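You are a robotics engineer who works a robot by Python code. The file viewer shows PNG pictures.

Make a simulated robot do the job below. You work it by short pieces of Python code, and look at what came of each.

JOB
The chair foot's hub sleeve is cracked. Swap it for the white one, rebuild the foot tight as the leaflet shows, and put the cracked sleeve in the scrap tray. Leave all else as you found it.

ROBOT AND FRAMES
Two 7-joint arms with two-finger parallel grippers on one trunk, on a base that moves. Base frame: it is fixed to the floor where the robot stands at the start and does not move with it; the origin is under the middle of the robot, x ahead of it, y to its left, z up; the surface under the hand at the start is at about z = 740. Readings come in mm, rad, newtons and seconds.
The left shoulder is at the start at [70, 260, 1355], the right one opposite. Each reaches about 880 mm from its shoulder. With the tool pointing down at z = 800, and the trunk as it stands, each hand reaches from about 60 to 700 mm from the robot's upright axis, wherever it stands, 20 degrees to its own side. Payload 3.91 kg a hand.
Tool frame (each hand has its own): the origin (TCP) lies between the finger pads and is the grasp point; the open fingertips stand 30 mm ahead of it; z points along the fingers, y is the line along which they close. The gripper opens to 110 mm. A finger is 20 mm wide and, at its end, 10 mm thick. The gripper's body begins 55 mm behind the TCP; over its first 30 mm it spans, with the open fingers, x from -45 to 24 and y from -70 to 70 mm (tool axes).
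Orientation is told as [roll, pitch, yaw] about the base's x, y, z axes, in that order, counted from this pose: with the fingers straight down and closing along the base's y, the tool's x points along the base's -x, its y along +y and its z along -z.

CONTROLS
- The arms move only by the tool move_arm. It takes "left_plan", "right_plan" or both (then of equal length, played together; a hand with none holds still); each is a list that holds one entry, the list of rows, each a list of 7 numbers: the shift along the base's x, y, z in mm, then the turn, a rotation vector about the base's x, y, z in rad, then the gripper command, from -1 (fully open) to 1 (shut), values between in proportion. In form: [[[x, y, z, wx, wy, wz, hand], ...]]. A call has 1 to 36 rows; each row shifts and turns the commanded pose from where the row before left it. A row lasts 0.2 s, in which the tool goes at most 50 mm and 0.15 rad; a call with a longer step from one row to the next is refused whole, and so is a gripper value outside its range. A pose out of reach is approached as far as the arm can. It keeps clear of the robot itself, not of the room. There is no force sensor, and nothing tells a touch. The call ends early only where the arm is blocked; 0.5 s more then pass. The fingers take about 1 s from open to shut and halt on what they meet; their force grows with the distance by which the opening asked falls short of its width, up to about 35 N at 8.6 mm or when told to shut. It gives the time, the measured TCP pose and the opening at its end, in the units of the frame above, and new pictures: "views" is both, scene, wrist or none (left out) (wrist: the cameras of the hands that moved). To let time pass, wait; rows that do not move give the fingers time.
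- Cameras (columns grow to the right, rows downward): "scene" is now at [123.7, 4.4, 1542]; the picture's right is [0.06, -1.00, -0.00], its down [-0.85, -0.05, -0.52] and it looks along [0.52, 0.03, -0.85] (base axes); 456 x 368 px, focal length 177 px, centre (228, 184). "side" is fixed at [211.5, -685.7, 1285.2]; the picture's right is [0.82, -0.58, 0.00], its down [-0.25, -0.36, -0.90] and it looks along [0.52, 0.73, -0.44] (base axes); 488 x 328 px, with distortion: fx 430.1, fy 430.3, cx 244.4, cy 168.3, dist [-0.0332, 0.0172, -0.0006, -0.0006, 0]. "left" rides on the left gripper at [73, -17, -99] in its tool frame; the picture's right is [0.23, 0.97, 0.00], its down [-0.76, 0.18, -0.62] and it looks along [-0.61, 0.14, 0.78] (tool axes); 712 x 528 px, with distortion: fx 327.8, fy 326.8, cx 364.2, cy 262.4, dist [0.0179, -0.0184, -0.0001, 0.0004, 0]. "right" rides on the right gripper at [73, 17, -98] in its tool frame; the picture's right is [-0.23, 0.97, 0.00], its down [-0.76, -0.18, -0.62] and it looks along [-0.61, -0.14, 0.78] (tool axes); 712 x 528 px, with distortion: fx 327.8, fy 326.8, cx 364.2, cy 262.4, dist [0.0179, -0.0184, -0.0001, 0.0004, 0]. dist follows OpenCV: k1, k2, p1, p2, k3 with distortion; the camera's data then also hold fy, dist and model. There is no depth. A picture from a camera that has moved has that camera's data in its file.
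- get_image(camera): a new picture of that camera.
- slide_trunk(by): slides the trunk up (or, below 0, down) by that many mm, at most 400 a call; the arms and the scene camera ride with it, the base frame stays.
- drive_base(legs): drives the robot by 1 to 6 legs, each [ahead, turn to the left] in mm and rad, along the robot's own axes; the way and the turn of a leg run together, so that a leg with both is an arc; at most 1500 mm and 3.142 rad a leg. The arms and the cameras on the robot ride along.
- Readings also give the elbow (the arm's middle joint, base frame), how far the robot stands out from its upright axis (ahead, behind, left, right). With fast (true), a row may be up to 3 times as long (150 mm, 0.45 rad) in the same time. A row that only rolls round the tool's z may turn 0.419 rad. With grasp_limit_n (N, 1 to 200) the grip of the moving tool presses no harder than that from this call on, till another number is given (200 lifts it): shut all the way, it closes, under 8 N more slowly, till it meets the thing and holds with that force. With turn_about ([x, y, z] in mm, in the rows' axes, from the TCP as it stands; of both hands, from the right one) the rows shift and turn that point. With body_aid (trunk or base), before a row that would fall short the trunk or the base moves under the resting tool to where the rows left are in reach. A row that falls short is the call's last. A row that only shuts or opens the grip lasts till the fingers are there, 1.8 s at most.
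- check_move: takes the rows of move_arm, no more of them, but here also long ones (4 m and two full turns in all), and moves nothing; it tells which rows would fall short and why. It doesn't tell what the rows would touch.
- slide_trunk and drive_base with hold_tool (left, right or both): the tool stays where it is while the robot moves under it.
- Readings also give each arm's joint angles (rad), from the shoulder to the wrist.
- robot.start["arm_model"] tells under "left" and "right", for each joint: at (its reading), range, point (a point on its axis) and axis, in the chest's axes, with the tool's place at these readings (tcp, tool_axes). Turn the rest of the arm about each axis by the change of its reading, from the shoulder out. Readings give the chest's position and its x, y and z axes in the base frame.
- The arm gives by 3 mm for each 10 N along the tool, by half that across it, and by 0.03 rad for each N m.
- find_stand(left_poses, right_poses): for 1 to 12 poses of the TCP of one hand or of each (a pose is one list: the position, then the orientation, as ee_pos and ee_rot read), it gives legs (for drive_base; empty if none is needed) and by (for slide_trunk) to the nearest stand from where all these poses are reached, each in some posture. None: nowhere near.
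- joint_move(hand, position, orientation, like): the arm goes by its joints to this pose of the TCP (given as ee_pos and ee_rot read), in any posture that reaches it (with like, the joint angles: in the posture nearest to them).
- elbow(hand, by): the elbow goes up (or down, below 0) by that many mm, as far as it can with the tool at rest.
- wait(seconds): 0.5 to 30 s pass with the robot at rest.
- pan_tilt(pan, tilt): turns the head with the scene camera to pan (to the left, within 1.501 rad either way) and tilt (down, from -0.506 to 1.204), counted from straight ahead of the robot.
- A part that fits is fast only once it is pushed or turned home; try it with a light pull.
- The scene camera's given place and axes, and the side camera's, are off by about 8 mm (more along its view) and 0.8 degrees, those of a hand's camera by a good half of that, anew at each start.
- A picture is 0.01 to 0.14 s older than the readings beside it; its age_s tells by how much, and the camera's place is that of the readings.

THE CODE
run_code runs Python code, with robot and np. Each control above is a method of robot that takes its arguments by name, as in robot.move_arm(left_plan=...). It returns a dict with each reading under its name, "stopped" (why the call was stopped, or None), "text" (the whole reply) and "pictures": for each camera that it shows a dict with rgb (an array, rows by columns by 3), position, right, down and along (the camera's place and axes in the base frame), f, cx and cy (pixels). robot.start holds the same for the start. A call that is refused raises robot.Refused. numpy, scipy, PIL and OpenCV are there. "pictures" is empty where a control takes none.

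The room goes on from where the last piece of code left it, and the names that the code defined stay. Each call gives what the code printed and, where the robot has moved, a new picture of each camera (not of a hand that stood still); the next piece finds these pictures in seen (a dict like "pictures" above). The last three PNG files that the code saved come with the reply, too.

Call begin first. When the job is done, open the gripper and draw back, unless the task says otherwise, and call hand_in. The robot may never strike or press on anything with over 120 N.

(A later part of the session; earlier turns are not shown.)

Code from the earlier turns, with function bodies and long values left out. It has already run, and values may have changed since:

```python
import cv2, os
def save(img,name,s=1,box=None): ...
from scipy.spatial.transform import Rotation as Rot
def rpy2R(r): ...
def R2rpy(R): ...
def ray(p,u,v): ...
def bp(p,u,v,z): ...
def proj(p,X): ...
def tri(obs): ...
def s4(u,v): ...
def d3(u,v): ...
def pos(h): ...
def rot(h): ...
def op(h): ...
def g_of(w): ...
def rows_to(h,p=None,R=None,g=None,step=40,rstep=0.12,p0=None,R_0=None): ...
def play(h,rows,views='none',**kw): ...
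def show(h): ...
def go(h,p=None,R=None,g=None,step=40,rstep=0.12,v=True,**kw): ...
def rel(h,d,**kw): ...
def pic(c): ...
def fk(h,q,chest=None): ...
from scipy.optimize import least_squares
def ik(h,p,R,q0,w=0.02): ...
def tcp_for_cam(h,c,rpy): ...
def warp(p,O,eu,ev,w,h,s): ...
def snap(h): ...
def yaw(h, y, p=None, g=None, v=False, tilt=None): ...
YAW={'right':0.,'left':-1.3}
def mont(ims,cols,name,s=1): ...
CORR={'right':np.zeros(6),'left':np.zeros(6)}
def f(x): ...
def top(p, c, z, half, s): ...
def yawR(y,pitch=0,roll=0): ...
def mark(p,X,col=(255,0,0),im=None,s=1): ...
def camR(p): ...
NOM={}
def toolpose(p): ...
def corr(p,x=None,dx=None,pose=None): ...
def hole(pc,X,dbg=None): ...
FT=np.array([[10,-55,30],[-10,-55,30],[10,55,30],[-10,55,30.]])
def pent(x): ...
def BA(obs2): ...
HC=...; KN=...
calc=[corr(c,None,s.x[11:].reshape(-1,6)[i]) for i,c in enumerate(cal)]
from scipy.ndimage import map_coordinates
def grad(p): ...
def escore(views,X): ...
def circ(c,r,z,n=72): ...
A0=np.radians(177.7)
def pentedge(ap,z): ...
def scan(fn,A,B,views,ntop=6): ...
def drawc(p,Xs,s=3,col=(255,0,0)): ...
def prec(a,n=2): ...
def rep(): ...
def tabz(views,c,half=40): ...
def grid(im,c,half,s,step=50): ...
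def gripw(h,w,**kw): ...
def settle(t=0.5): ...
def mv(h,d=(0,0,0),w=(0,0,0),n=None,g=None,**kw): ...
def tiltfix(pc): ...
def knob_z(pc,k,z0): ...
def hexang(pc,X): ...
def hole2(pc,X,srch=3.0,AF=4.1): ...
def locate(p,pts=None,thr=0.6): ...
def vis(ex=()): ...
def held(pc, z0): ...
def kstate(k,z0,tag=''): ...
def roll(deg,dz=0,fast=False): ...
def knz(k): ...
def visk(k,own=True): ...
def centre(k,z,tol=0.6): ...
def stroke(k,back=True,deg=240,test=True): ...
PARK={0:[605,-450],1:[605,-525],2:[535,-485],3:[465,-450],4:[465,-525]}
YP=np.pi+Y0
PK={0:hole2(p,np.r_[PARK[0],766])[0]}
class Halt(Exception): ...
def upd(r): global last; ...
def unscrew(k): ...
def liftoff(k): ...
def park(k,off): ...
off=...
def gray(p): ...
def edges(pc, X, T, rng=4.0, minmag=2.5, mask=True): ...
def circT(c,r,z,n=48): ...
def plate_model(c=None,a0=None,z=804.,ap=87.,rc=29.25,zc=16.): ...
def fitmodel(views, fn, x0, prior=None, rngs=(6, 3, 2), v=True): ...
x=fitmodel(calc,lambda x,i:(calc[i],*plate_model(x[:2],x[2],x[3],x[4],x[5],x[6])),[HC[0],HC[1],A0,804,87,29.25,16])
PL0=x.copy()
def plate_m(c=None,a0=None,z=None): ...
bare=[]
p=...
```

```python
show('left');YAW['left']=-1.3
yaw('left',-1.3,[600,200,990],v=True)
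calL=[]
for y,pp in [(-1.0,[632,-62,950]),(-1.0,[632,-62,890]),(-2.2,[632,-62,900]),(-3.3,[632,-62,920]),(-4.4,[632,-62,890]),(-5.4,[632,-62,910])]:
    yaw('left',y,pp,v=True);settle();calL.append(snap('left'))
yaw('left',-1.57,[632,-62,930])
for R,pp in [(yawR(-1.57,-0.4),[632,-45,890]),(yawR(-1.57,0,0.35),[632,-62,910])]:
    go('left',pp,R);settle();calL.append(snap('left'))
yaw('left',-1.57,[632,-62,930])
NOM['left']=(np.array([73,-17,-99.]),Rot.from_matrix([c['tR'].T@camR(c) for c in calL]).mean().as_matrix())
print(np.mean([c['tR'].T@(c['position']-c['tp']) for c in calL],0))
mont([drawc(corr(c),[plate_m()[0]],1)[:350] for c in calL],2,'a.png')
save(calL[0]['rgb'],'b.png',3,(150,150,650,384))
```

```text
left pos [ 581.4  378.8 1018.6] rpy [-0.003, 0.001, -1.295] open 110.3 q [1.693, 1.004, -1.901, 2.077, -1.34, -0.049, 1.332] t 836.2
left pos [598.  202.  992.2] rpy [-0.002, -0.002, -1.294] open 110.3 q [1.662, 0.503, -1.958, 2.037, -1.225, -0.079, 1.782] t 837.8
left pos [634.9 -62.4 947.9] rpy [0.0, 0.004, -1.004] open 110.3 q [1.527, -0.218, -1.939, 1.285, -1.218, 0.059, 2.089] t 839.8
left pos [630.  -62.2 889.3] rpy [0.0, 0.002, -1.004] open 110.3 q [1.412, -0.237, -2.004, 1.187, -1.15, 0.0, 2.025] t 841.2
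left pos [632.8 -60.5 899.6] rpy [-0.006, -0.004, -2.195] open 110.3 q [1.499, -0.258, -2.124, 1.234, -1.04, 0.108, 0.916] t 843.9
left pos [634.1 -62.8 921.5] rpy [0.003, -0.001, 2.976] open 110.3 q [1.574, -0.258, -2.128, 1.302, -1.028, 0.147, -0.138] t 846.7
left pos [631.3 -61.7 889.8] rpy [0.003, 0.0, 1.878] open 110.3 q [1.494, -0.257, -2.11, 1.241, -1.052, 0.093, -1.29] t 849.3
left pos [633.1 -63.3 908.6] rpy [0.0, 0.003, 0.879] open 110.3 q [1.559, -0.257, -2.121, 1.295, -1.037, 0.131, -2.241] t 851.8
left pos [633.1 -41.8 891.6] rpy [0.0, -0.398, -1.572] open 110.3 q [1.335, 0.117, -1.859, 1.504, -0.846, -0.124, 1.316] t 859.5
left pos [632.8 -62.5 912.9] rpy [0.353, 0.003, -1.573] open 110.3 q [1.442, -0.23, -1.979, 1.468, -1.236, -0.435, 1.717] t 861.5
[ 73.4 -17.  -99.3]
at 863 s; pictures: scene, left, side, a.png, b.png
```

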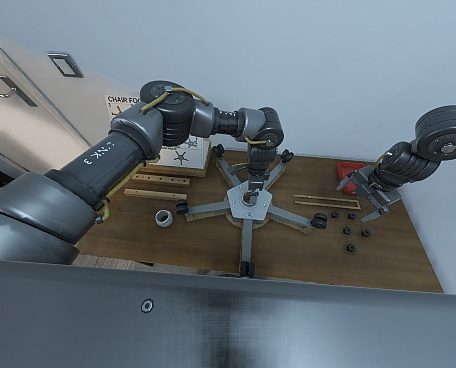

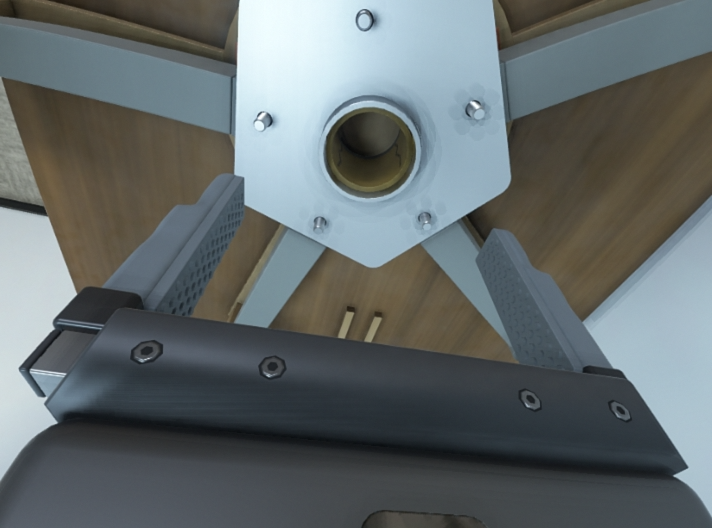

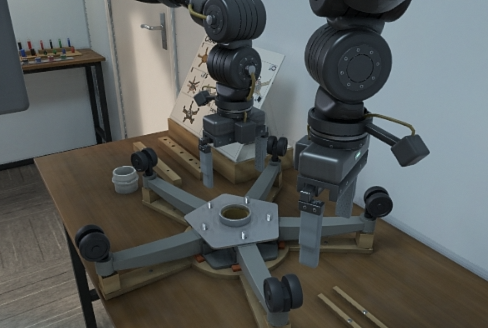

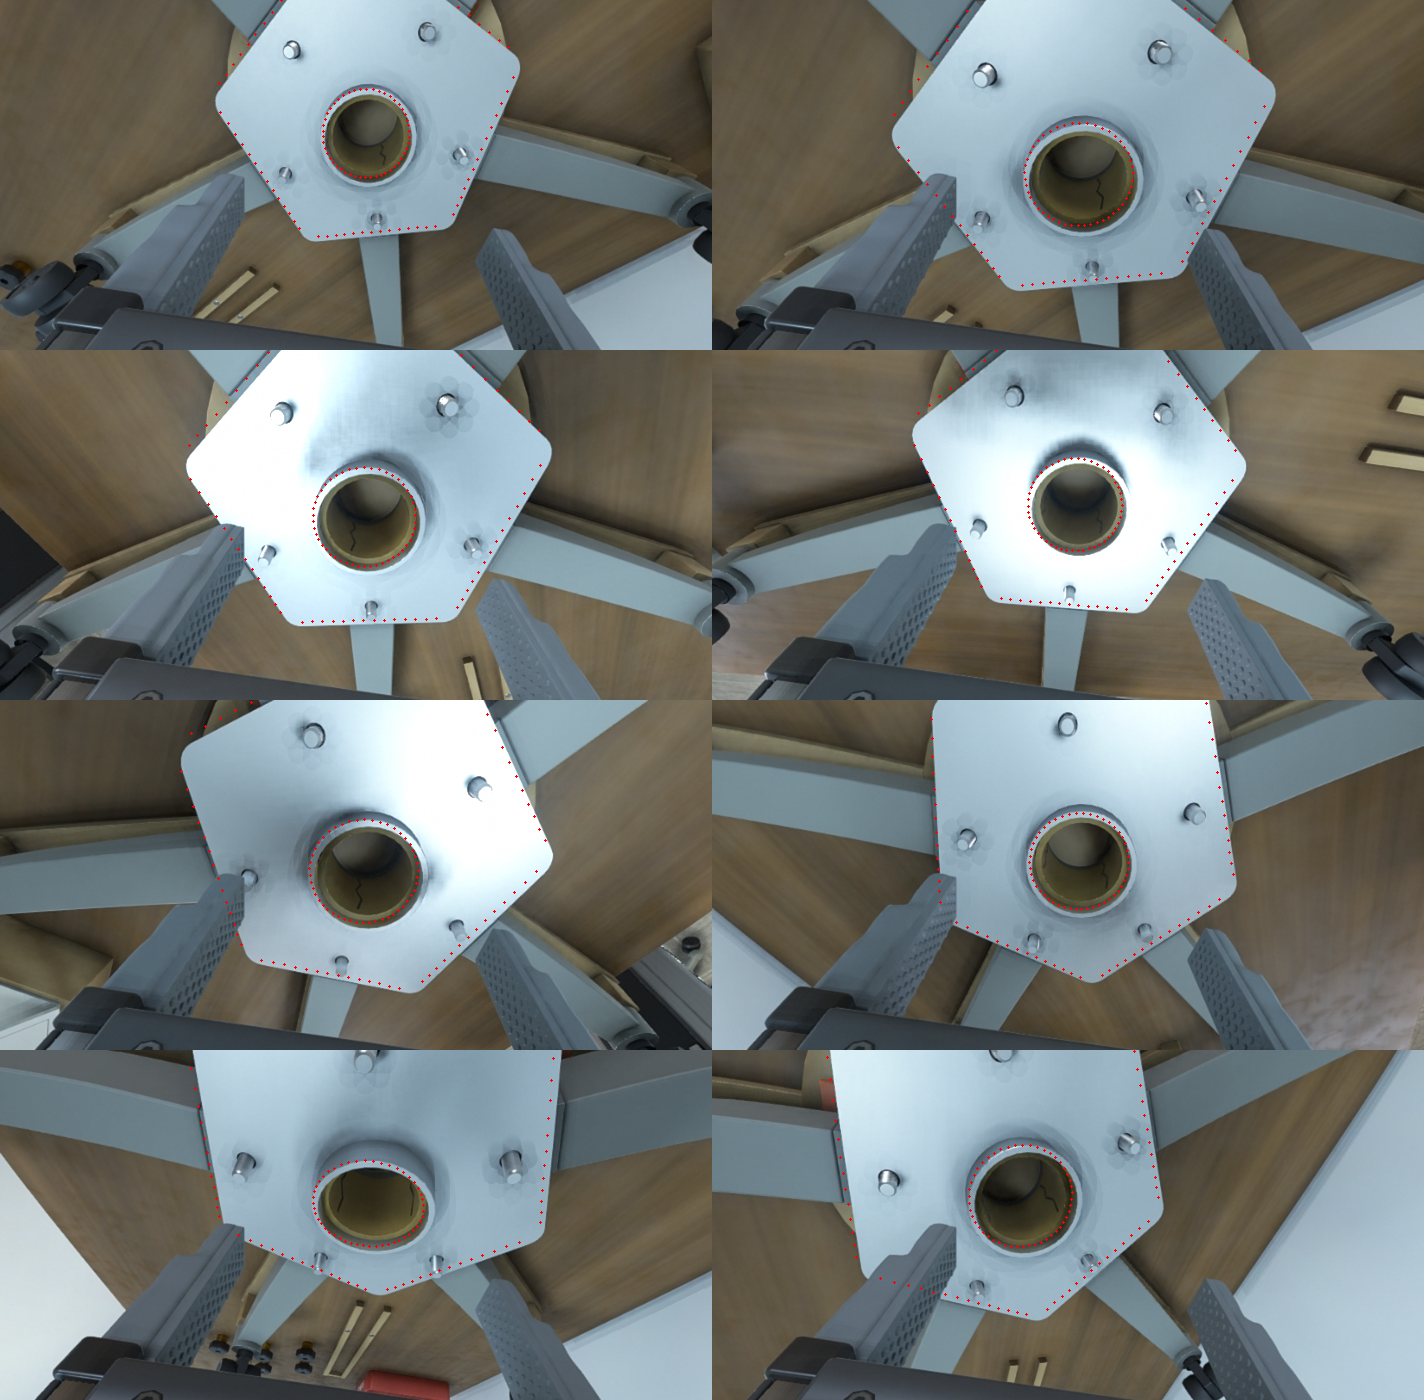

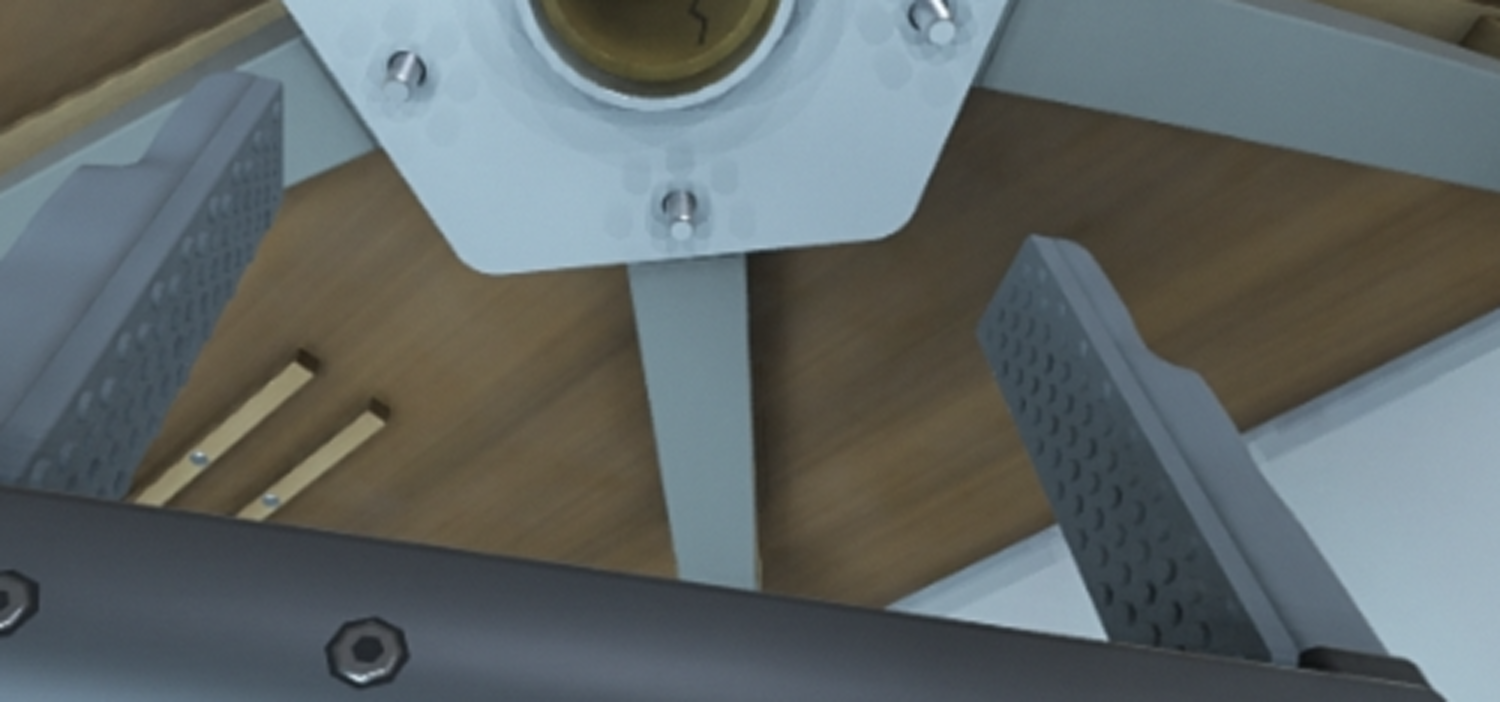

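```python
PM=plate_m();N=len(calL)
FUL=np.array([[243.9,177.2],[244.2,216.3],[494.3,227.7],[475,259.7]])
x=fitmodel(calL,lambda x,i:(corr(calL[i],x[:6]),*PM),np.zeros(6),np.array([6,6,6,8,8,8.]),rngs=(10,7,5));print(x)
x=fitmodel(calL,lambda x,i:(corr(calL[i],x[:6],x[9+6*i:15+6*i]+np.r_[x[6:9],0,0,0]),*PM),np.r_[x,np.zeros(3+6*N)],np.r_[[6,6,6,8,8,8.,1.5,1.5,1.5],np.tile([.7,.7,.7,1.5,1.5,1.5],N)],rngs=(4,2.5,2))
print(x[:9]);print(x[9:].reshape(-1,6))
CORR['left']=x[:6];OFFL=x[6:9]
c0=corr(calL[0]);print(proj(c0,FT@c0['tR'].T+c0['tp'])-FUL)
```

```text
fit n 826 med px 0.54 inl 0.53
[-3.7 -3.9  0.4 -2.5  5.3  5.6]
fit n 826 med px 0.14 inl 0.98
[-2.7 -4.2  0.6 -4.1  1.4  4.5 -0.3  0.3 -0.2]
[[ 0.4  0.3 -0.4  0.3 -0.1  0.3]
 [-0.2 -0.  -0.2  0.5 -0.1  0.4]
 [ 0.3  0.   0.8 -0.8 -0.5  1. ]
 [-0.2  0.1 -0.8  0.   0.1 -1. ]
 [ 0.5 -0.5  0.2  1.2 -0.1 -0.1]
 [-0.2  0.5  0.3 -0.3 -0.1 -1. ]
 [-0.  -0.2  0.9 -0.1  0.5 -0.4]
 [-0.6 -0.1 -0.6  0.1  0.2  0.3]]
[[-0.4 -1.8]
 [-0.6  0.8]
 [-1.  -1.2]
 [-0.7  0.5]]
at 863 s; pictures: none, as the robot has not moved
```

```python
YL=-2.147
def visplate(h):
    p=snap(h)
    dx=fitmodel([p],lambda x,i:(corr(p,None,x),*PM),np.zeros(6),np.array([1,1,1,2,2,2.]),rngs=(5,3,2))
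    return corr(p,None,dx)
yaw('left',YL,[HC[0],HC[1],870],g=g_of(84));settle()
pc=visplate('left');print(pc['tp'])
mv('left',np.r_[PL0[:2],837]-pc['tp'],tiltfix(pc),n=3)
for it in range(3):
    settle();pc=visplate('left');e=np.r_[PL0[:2],836.5]-pc['tp'];print(e,prec(R2rpy(pc['tR']),4))
    w=tiltfix(pc)
    if np.linalg.norm(e)<0.5 and np.linalg.norm(w)<0.004: break
    mv('left',e,w)
print(gripw('left',0));settle();pc=visplate('left');print(pc['tp'],prec(R2rpy(pc['tR']),4));ref0=pc
```

```text
fit n 101 med px 0.11 inl 0.96
[631.3 -60.4 870.9]
fit n 85 med px 0.14 inl 0.95
[ 0.4 -0.3 -0.6] [-0.0007, -0.002, -2.1444]
fit n 86 med px 0.12 inl 0.92
[-0.3  0.4  0.1] [-0.0002, -0.0019, -2.1446]
fit n 85 med px 0.12 inl 0.94
[-0.3  0.2 -0.5] [-0.0003, 0.0055, -2.1439]
63.7
fit n 86 med px 0.14 inl 0.95
[632.1 -61.6 836.7] [0.0021, -0.0003, -2.1453]
at 871 s; pictures: scene, left, side
```

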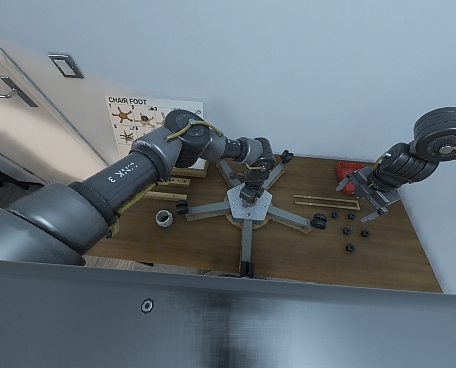

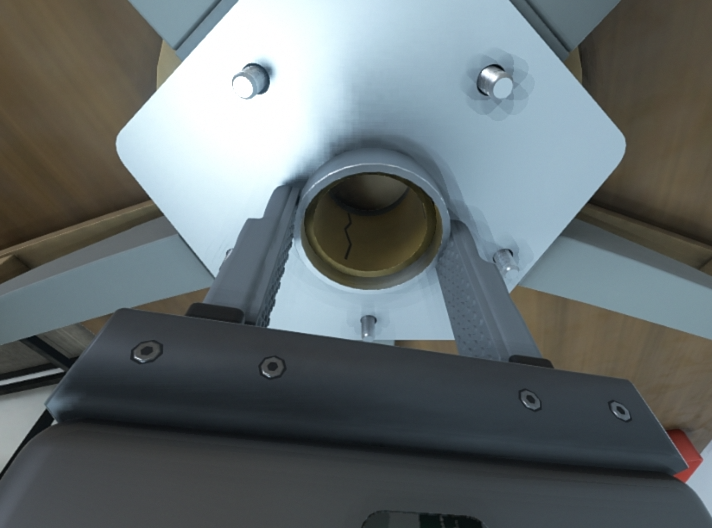

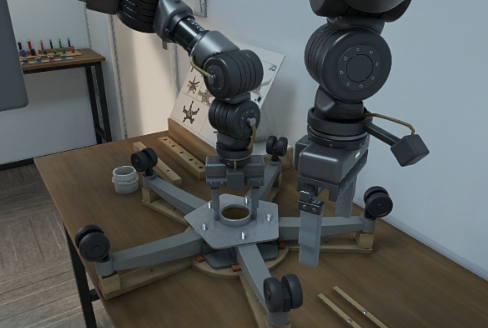

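```python
def rigid(X,T,x,c):
    R=Rot.from_rotvec(np.array(x[3:6])/1000).as_matrix();return (X-c)@R.T+c+x[:3],T@R.T
CP=np.r_[PL0[:2],PL0[3]]
def platepose(pc,x0):
    return fitmodel([pc],lambda x,i:(pc,*rigid(*PM,x,CP)),x0,np.array([5,5,5,50,50,50.]),rngs=(6,3,2))
ups=[]
for d in (5,6,6,10):
    mv('left',[0,0,d],n=3);settle();pc=corr(snap('left'));ups.append(pc)
    x=platepose(pc,np.r_[pc['tp']-ref0['tp'],0,0,0]);print(pc['tp'],'plate',x,'rel',x[:3]-(pc['tp']-ref0['tp']),op('left'))
    if abs(x[2]-(pc['tp']-ref0['tp'])[2])>2: break
mont([u['rgb'][:360] for u in ups],2,'a.png')
```

```text
fit n 87 med px 0.13 inl 0.97
[632.7 -62.8 840.7] plate [ 0.6 -1.2  4.1 -0.5  1.   3.7] rel [-0. -0.  0.] 63.7
fit n 87 med px 0.14 inl 0.97
[633.4 -61.5 846.4] plate [ 1.3  0.1  9.8 -1.   0.9  2.8] rel [-0. -0.  0.] 63.7
fit n 87 med px 0.15 inl 0.94
[633.3 -61.7 852.4] plate [ 1.2 -0.1 15.8 -1.7  1.5  2.8] rel [-0.  -0.1  0. ] 63.7
fit n 87 med px 0.15 inl 0.91
[632.1 -61.1 863. ] plate [ 0.1  0.5 26.4 -1.8  1.4  3.2] rel [ 0.  -0.1  0. ] 63.7
at 877 s; pictures: scene, left, side, a.png
```

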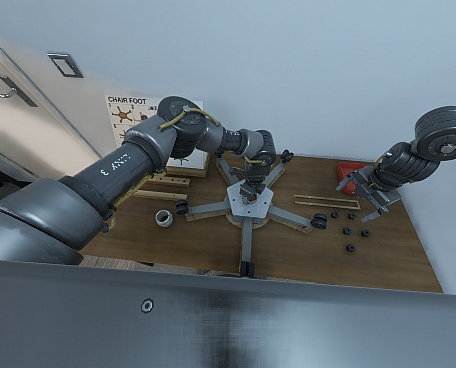

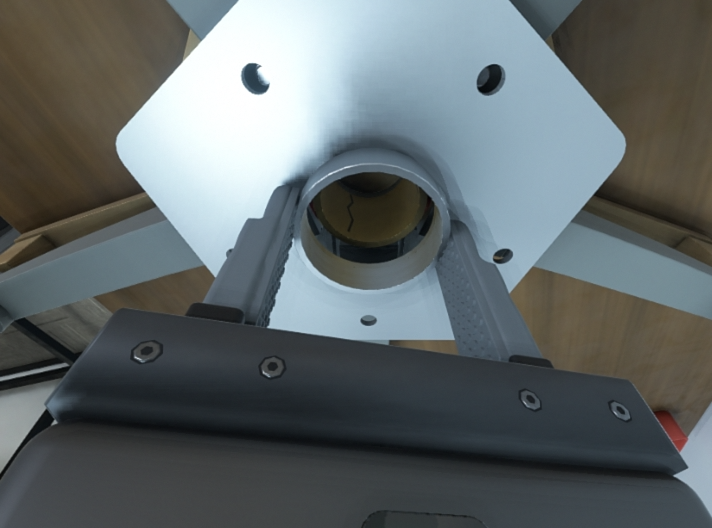

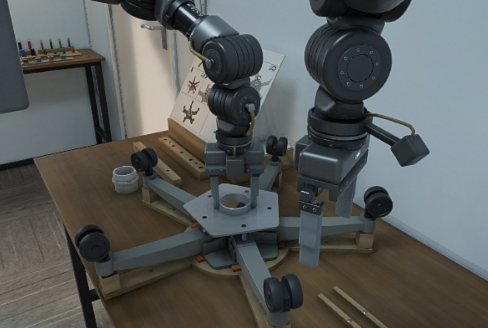

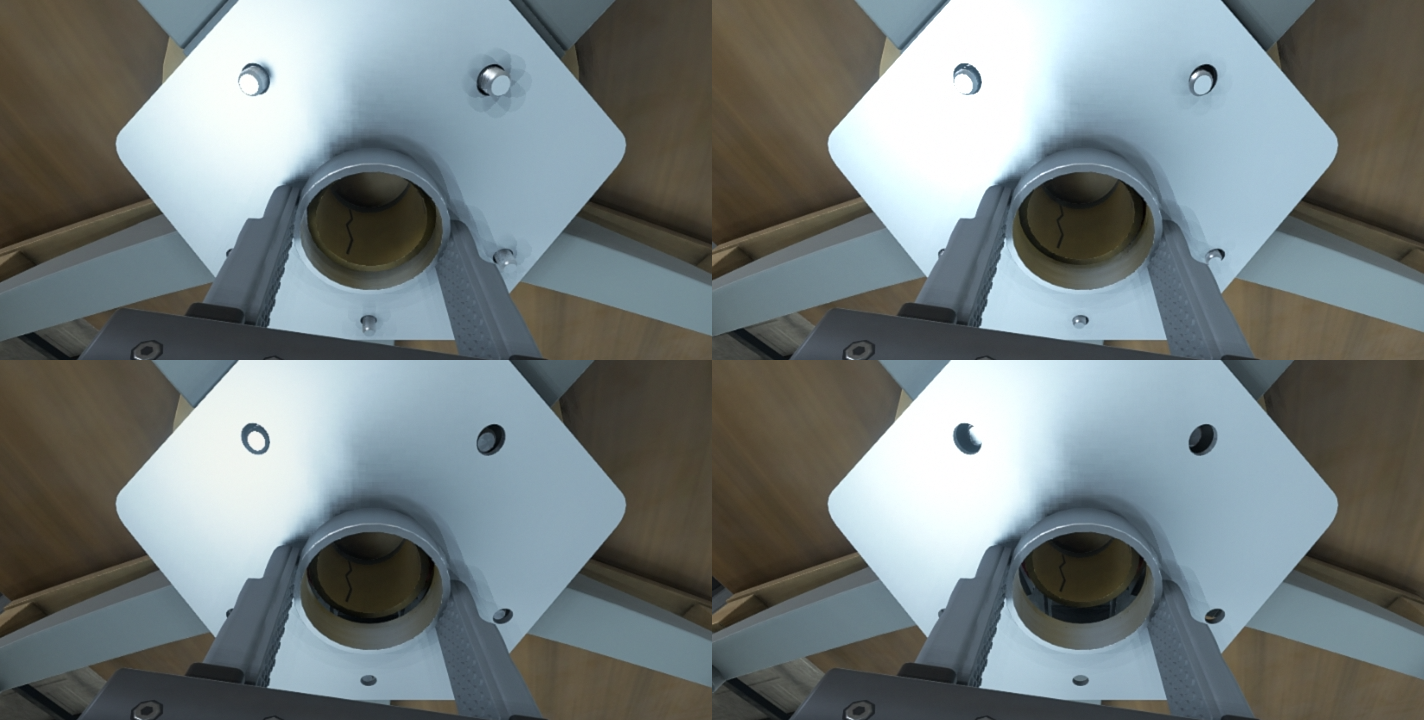

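```python
PP=np.array([505,495.])
yaw('left',YL,[632,-62,970])
yaw('left',YL,[*PP,970],v=True)
yaw('left',YL,[*PP,860],v=True);settle()
pc=corr(snap('left'));save(grid(top(pc,PP,740,220,2),PP,220,2),'a.png')
sc=pic('scene');save(sc['rgb'],'b.png',4,(60,130,330,290))
```

```text
left pos [506.4 496.9 967.7] rpy [0.0, -0.001, -2.145] open 63.7 q [1.712, 1.354, -2.098, 2.053, -1.21, -0.147, 0.089] t 881.3
left pos [502.5 494.6 862.2] rpy [-0.001, -0.002, -2.141] open 63.7 q [1.405, 1.236, -2.149, 1.861, -0.871, -0.244, -0.023] t 882.5
at 883 s; pictures: scene, left, side, a.png, b.png
```

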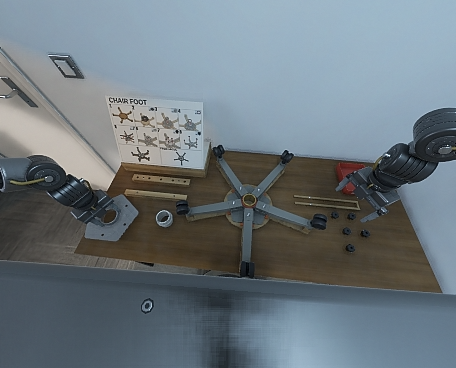

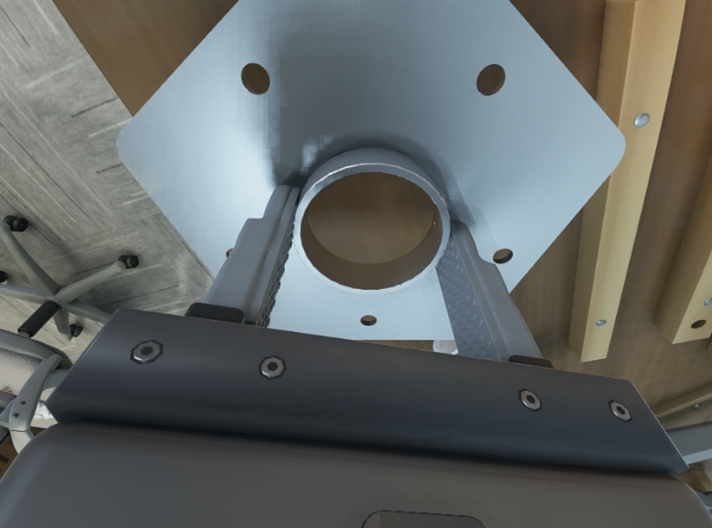

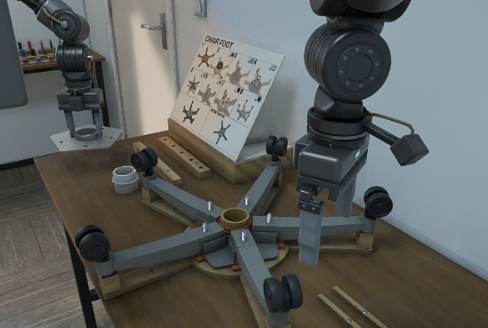

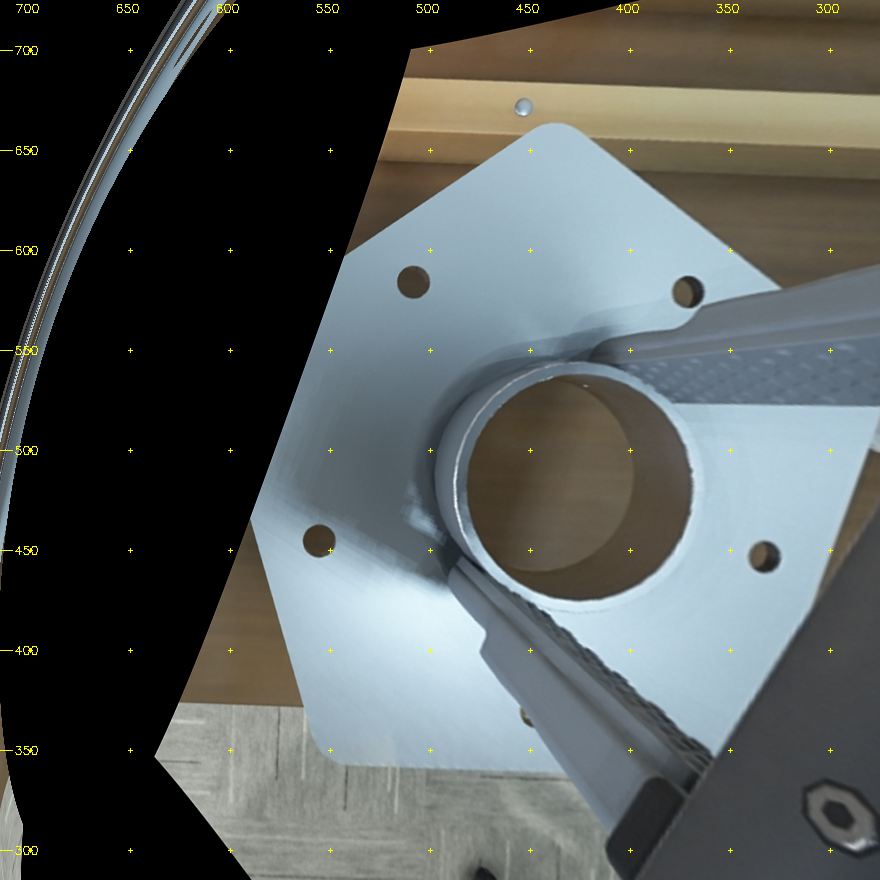

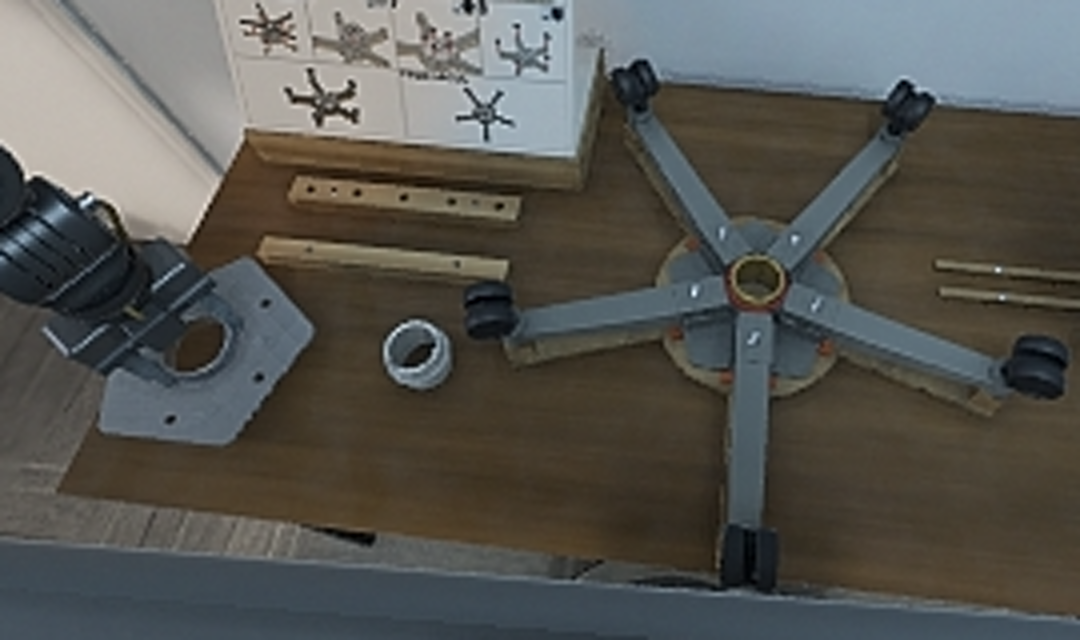

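```python
def lower(h,zt,xy=None,start=3.5,step=1.3,n=8):
    settle();p=corr(snap(h));xy=p['tp'][:2] if xy is None else xy
    mv(h,np.r_[xy,zt+start]-p['tp'],tiltfix(p),n=max(2,int(abs(p['tp'][2]-zt)/15)));settle();p=corr(snap(h));print(p['tp'],prec(R2rpy(p['tR']),3))
    zc=p['tp'][2]
    for i in range(n):
        mv(h,[0,0,-step]);zc-=step;settle();p=corr(snap(h));print('  %.1f'%zc,p['tp'])
        if p['tp'][2]-zc>1.5 and zc<zt+1: break
    return p
yaw('left',YL,[*PP,800])
p=lower('left',775.5,PP)
PLATE_Z=p['tp'][2]
mv('left',[0,0,1]);gripw('left',68);gripw('left',84);mv('left',[0,0,50]);settle()
pc=corr(snap('left'));x=platepose(pc,np.r_[PP-PL0[:2],PLATE_Z-ref0['tp'][2],0,0,0]);print(x);PLX=x
```

```text
[504.1 494.1 778.4] [0.002, -0.001, -2.153]
  777.1 [504.5 495.1 778.4]
  775.8 [505.7 494.1 776.4]
  774.5 [505.  494.2 776.4]
fit n 102 med px 0.15 inl 0.97
[-126.8  556.1  -60.3   -1.4   -0.8   -0.7]
at 892 s; pictures: scene, left, side
```

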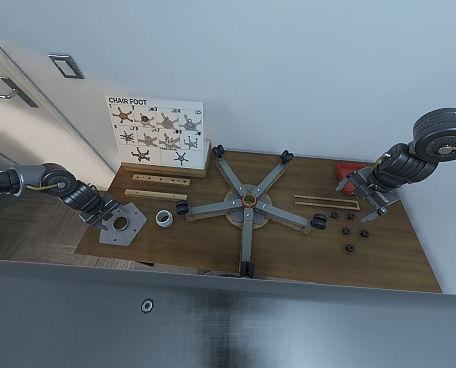

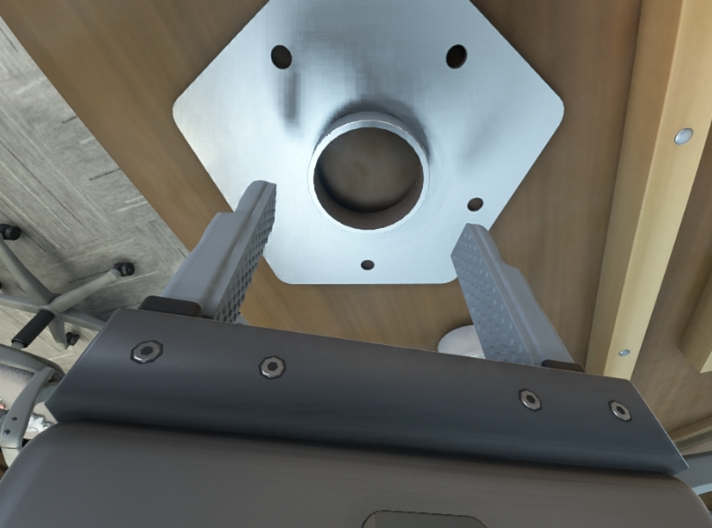

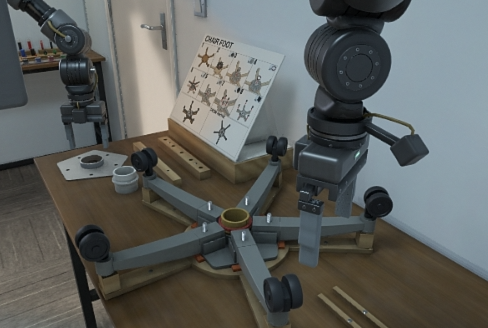

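```python
yaw('left',YL,[*PP,930],g=-1)
wsv=[]
for y,pp in [(-2.9,[535,320,900]),(-1.57,[535,330,900]),(-0.4,[525,320,900])]:
    yaw('left',y,pp);settle();wsv.append(corr(snap('left')))
yaw('left',-1.57,[535,400,950])
hv=[]
yaw('right',1.3,[632,-62,950])
for y,pp in [(1.3,[632,-62,870]),(2.5,[632,-62,870]),(3.75,[632,-62,870]),(5.0,[632,-62,870])]:
    yaw('right',y,pp);settle();hv.append(corr(snap('right')))
mont([v['rgb'][:350] for v in hv],2,'a.png')
save(hv[1]['rgb'],'b.png',4,(220,50,560,320))
mont([v['rgb'][:350] for v in wsv],2,'c.png')
```

```text
at 915 s; pictures: scene, right, left, side, a.png, b.png, c.png
```

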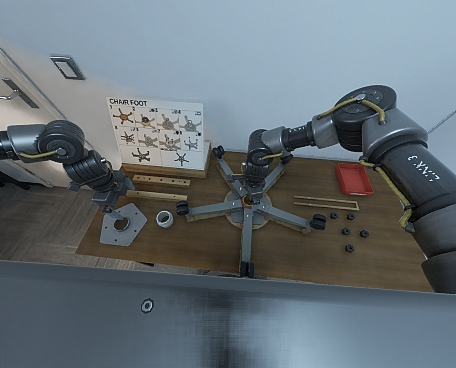

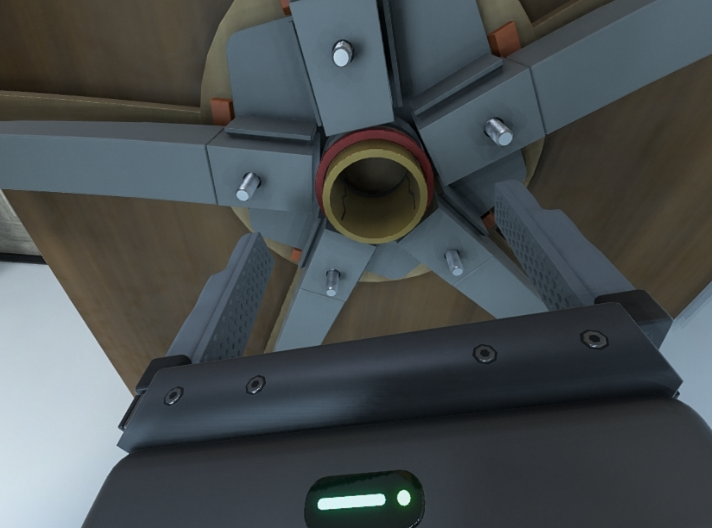

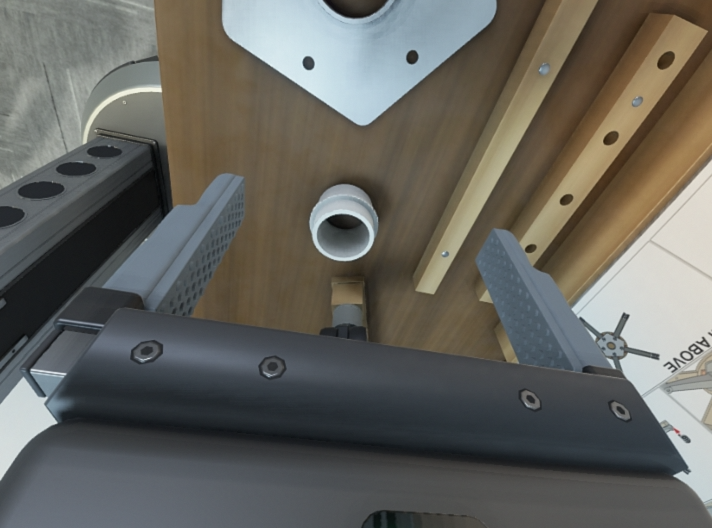

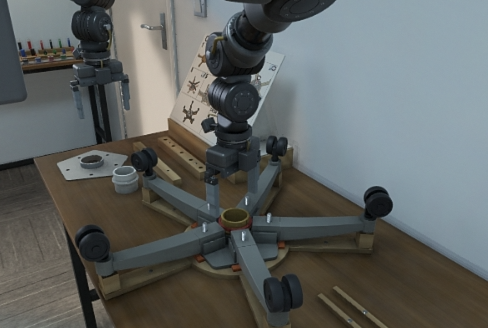

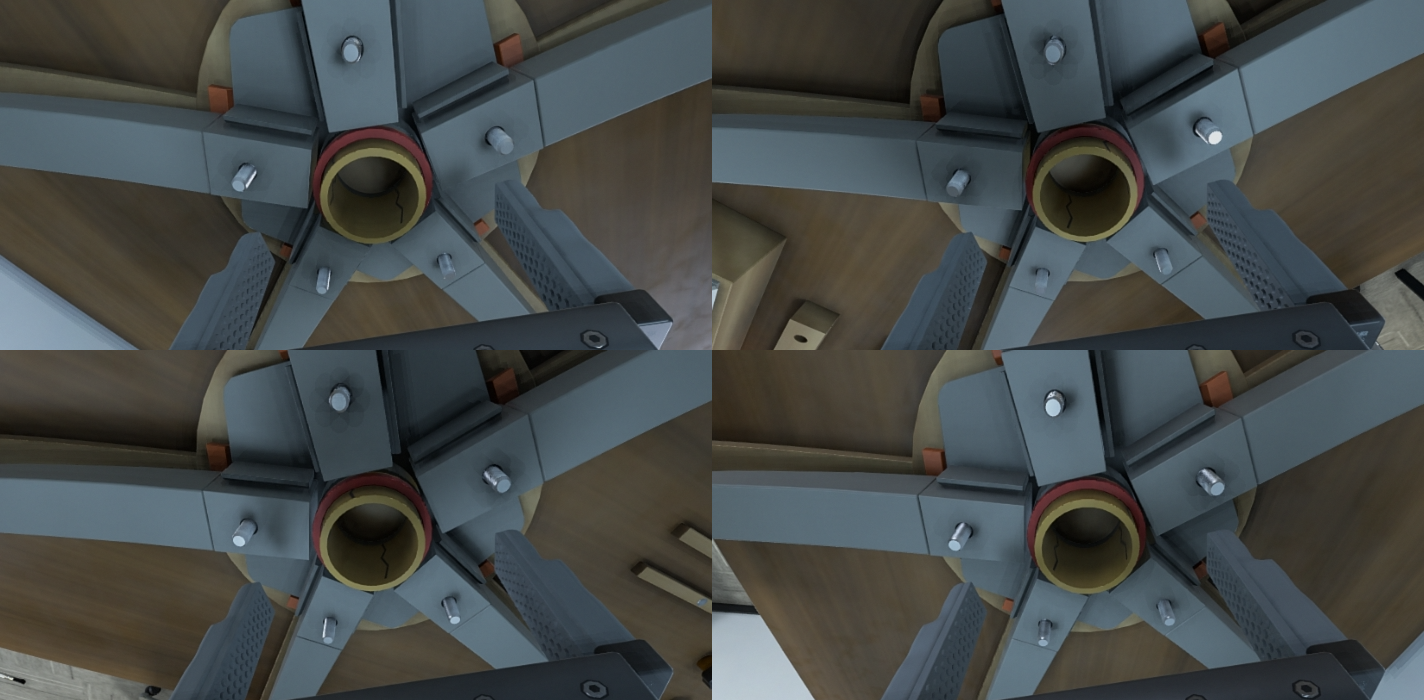

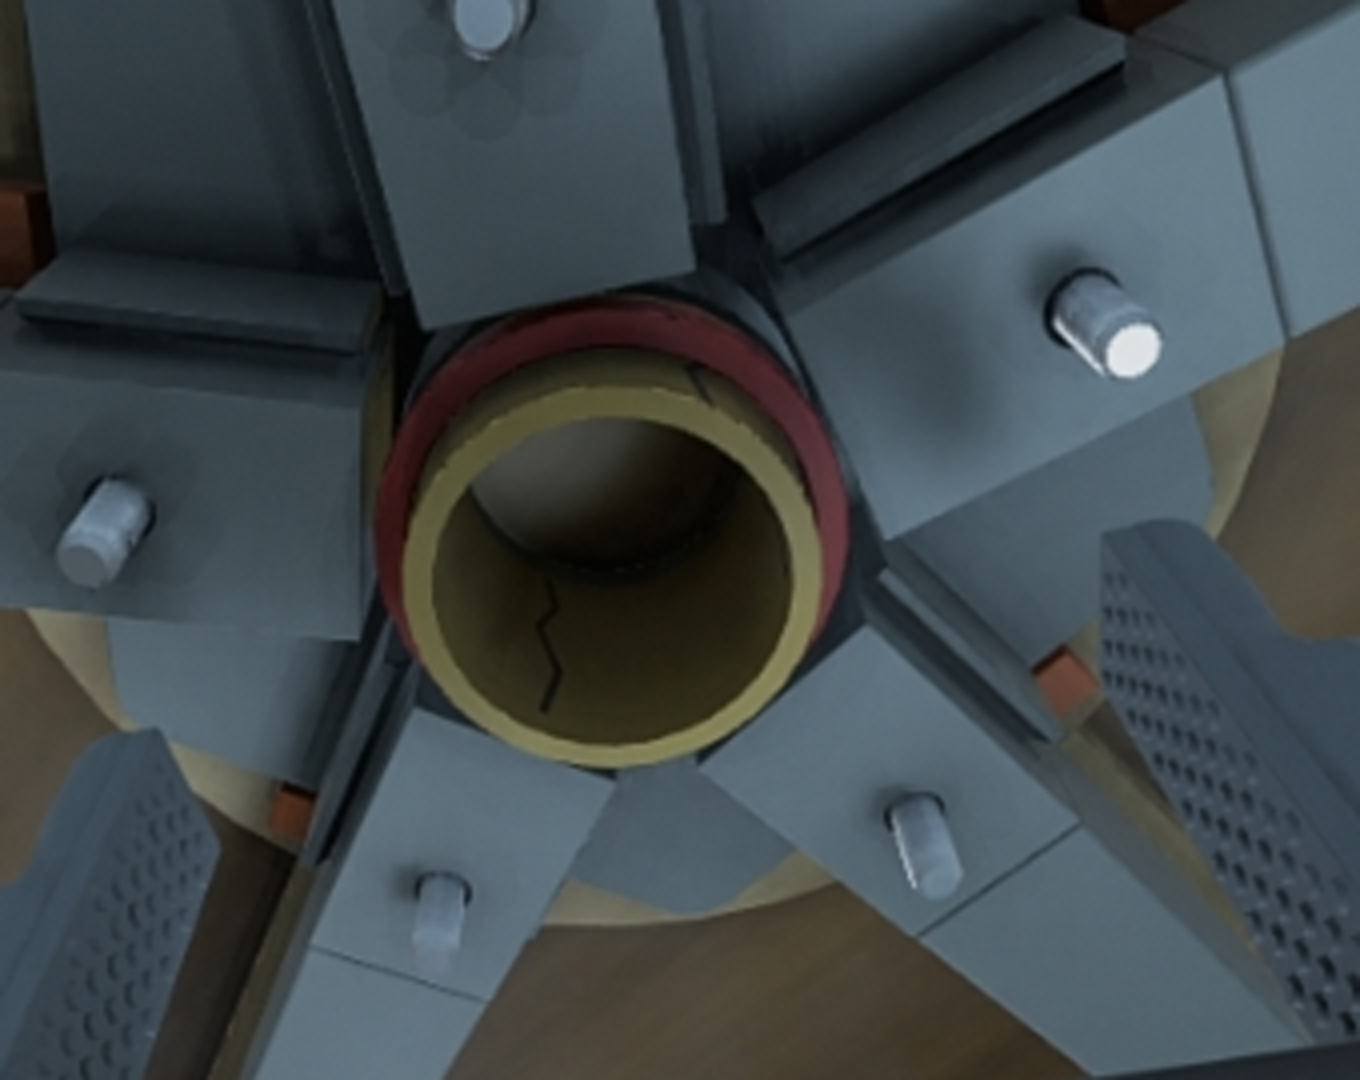

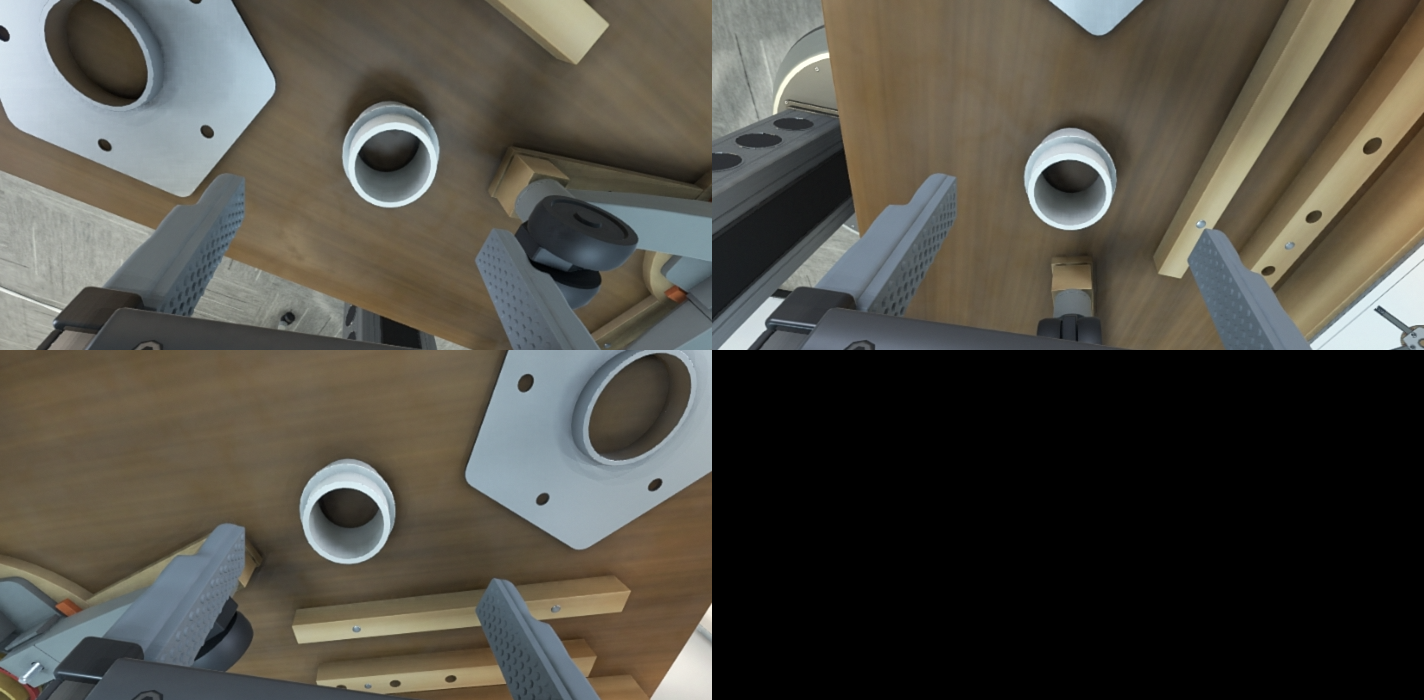

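```python
def leg_model(r0=35.,w=19.,z=800.,r1=95.):
    X=[];T=[]
    for k in range(5):
        a=PL0[2]+k*2*np.pi/5;u=np.array([np.cos(a),np.sin(a),0]);t=np.array([-u[1],u[0],0]);c=np.r_[PL0[:2],z]
        for sd in (-14,-7,0,7,14): X.append(c+r0*u+sd*t);T.append(t)
        for sg in(-1,1):
            for rr in np.arange(42,92,8): X.append(c+rr*u+sg*w*t);T.append(u)
    return np.array(X),np.array(T)
print('leg w,z');scan(lambda w,z:leg_model(35,w,z)[0],np.arange(15,23,.25),np.arange(794,804,.5),hv,3)
print('circles');scan(lambda r,z:circ(PL0,r,z),np.arange(22,37,.25),np.arange(785,818,.5),hv,8)
WS=tri([(wsv[0],390,163),(wsv[1],358,190),(wsv[2],348,169)]);print(WS);WS=WS[0]
x=fitmodel(wsv,lambda x,i:(wsv[i],*[np.vstack(a) for a in zip(circT(x[:2],x[3],x[2]),circT(x[:2],x[4],x[2]))]),[WS[0],WS[1],WS[2],28,24],rngs=(3,2,2));print(prec(x));WS=x[:3].copy()
print('white');scan(lambda r,z:circ(WS,r,z),np.arange(22,37,.25),np.arange(736,802,.5),wsv,8)
mont([top(v,PL0,800,60,5) for v in hv],2,'a.png')
```

```text
leg w,z
   17.75 799.5 11.24
   22.0 800.5 7.59
   22.75 794.0 7.39
circles
   24.5 811.5 14.16
   28.5 811.5 13.15
   34.75 796.0 11.09
   25.75 816.0 11.06
   27.25 807.0 10.94
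   35.75 800.5 10.64
   32.25 786.0 8.04
   22.5 785.0 6.29
(array([534.5, 304.2, 785.8]), [[0.1, 0.6], [-0.0, -1.4], [-0.8, 1.0]])
fit n 263 med px 0.59 inl 0.50
[534.5, 304.67, 790.02, 26.81, 22.76]
white
   25.5 800.0 20.56
   24.0 794.5 20.09
   28.5 794.5 17.9
   33.5 776.0 16.26
   27.0 738.5 14.55
   33.5 784.0 14.3
   29.5 750.0 13.01
   30.0 752.0 13.0
at 915 s; pictures: a.png
```

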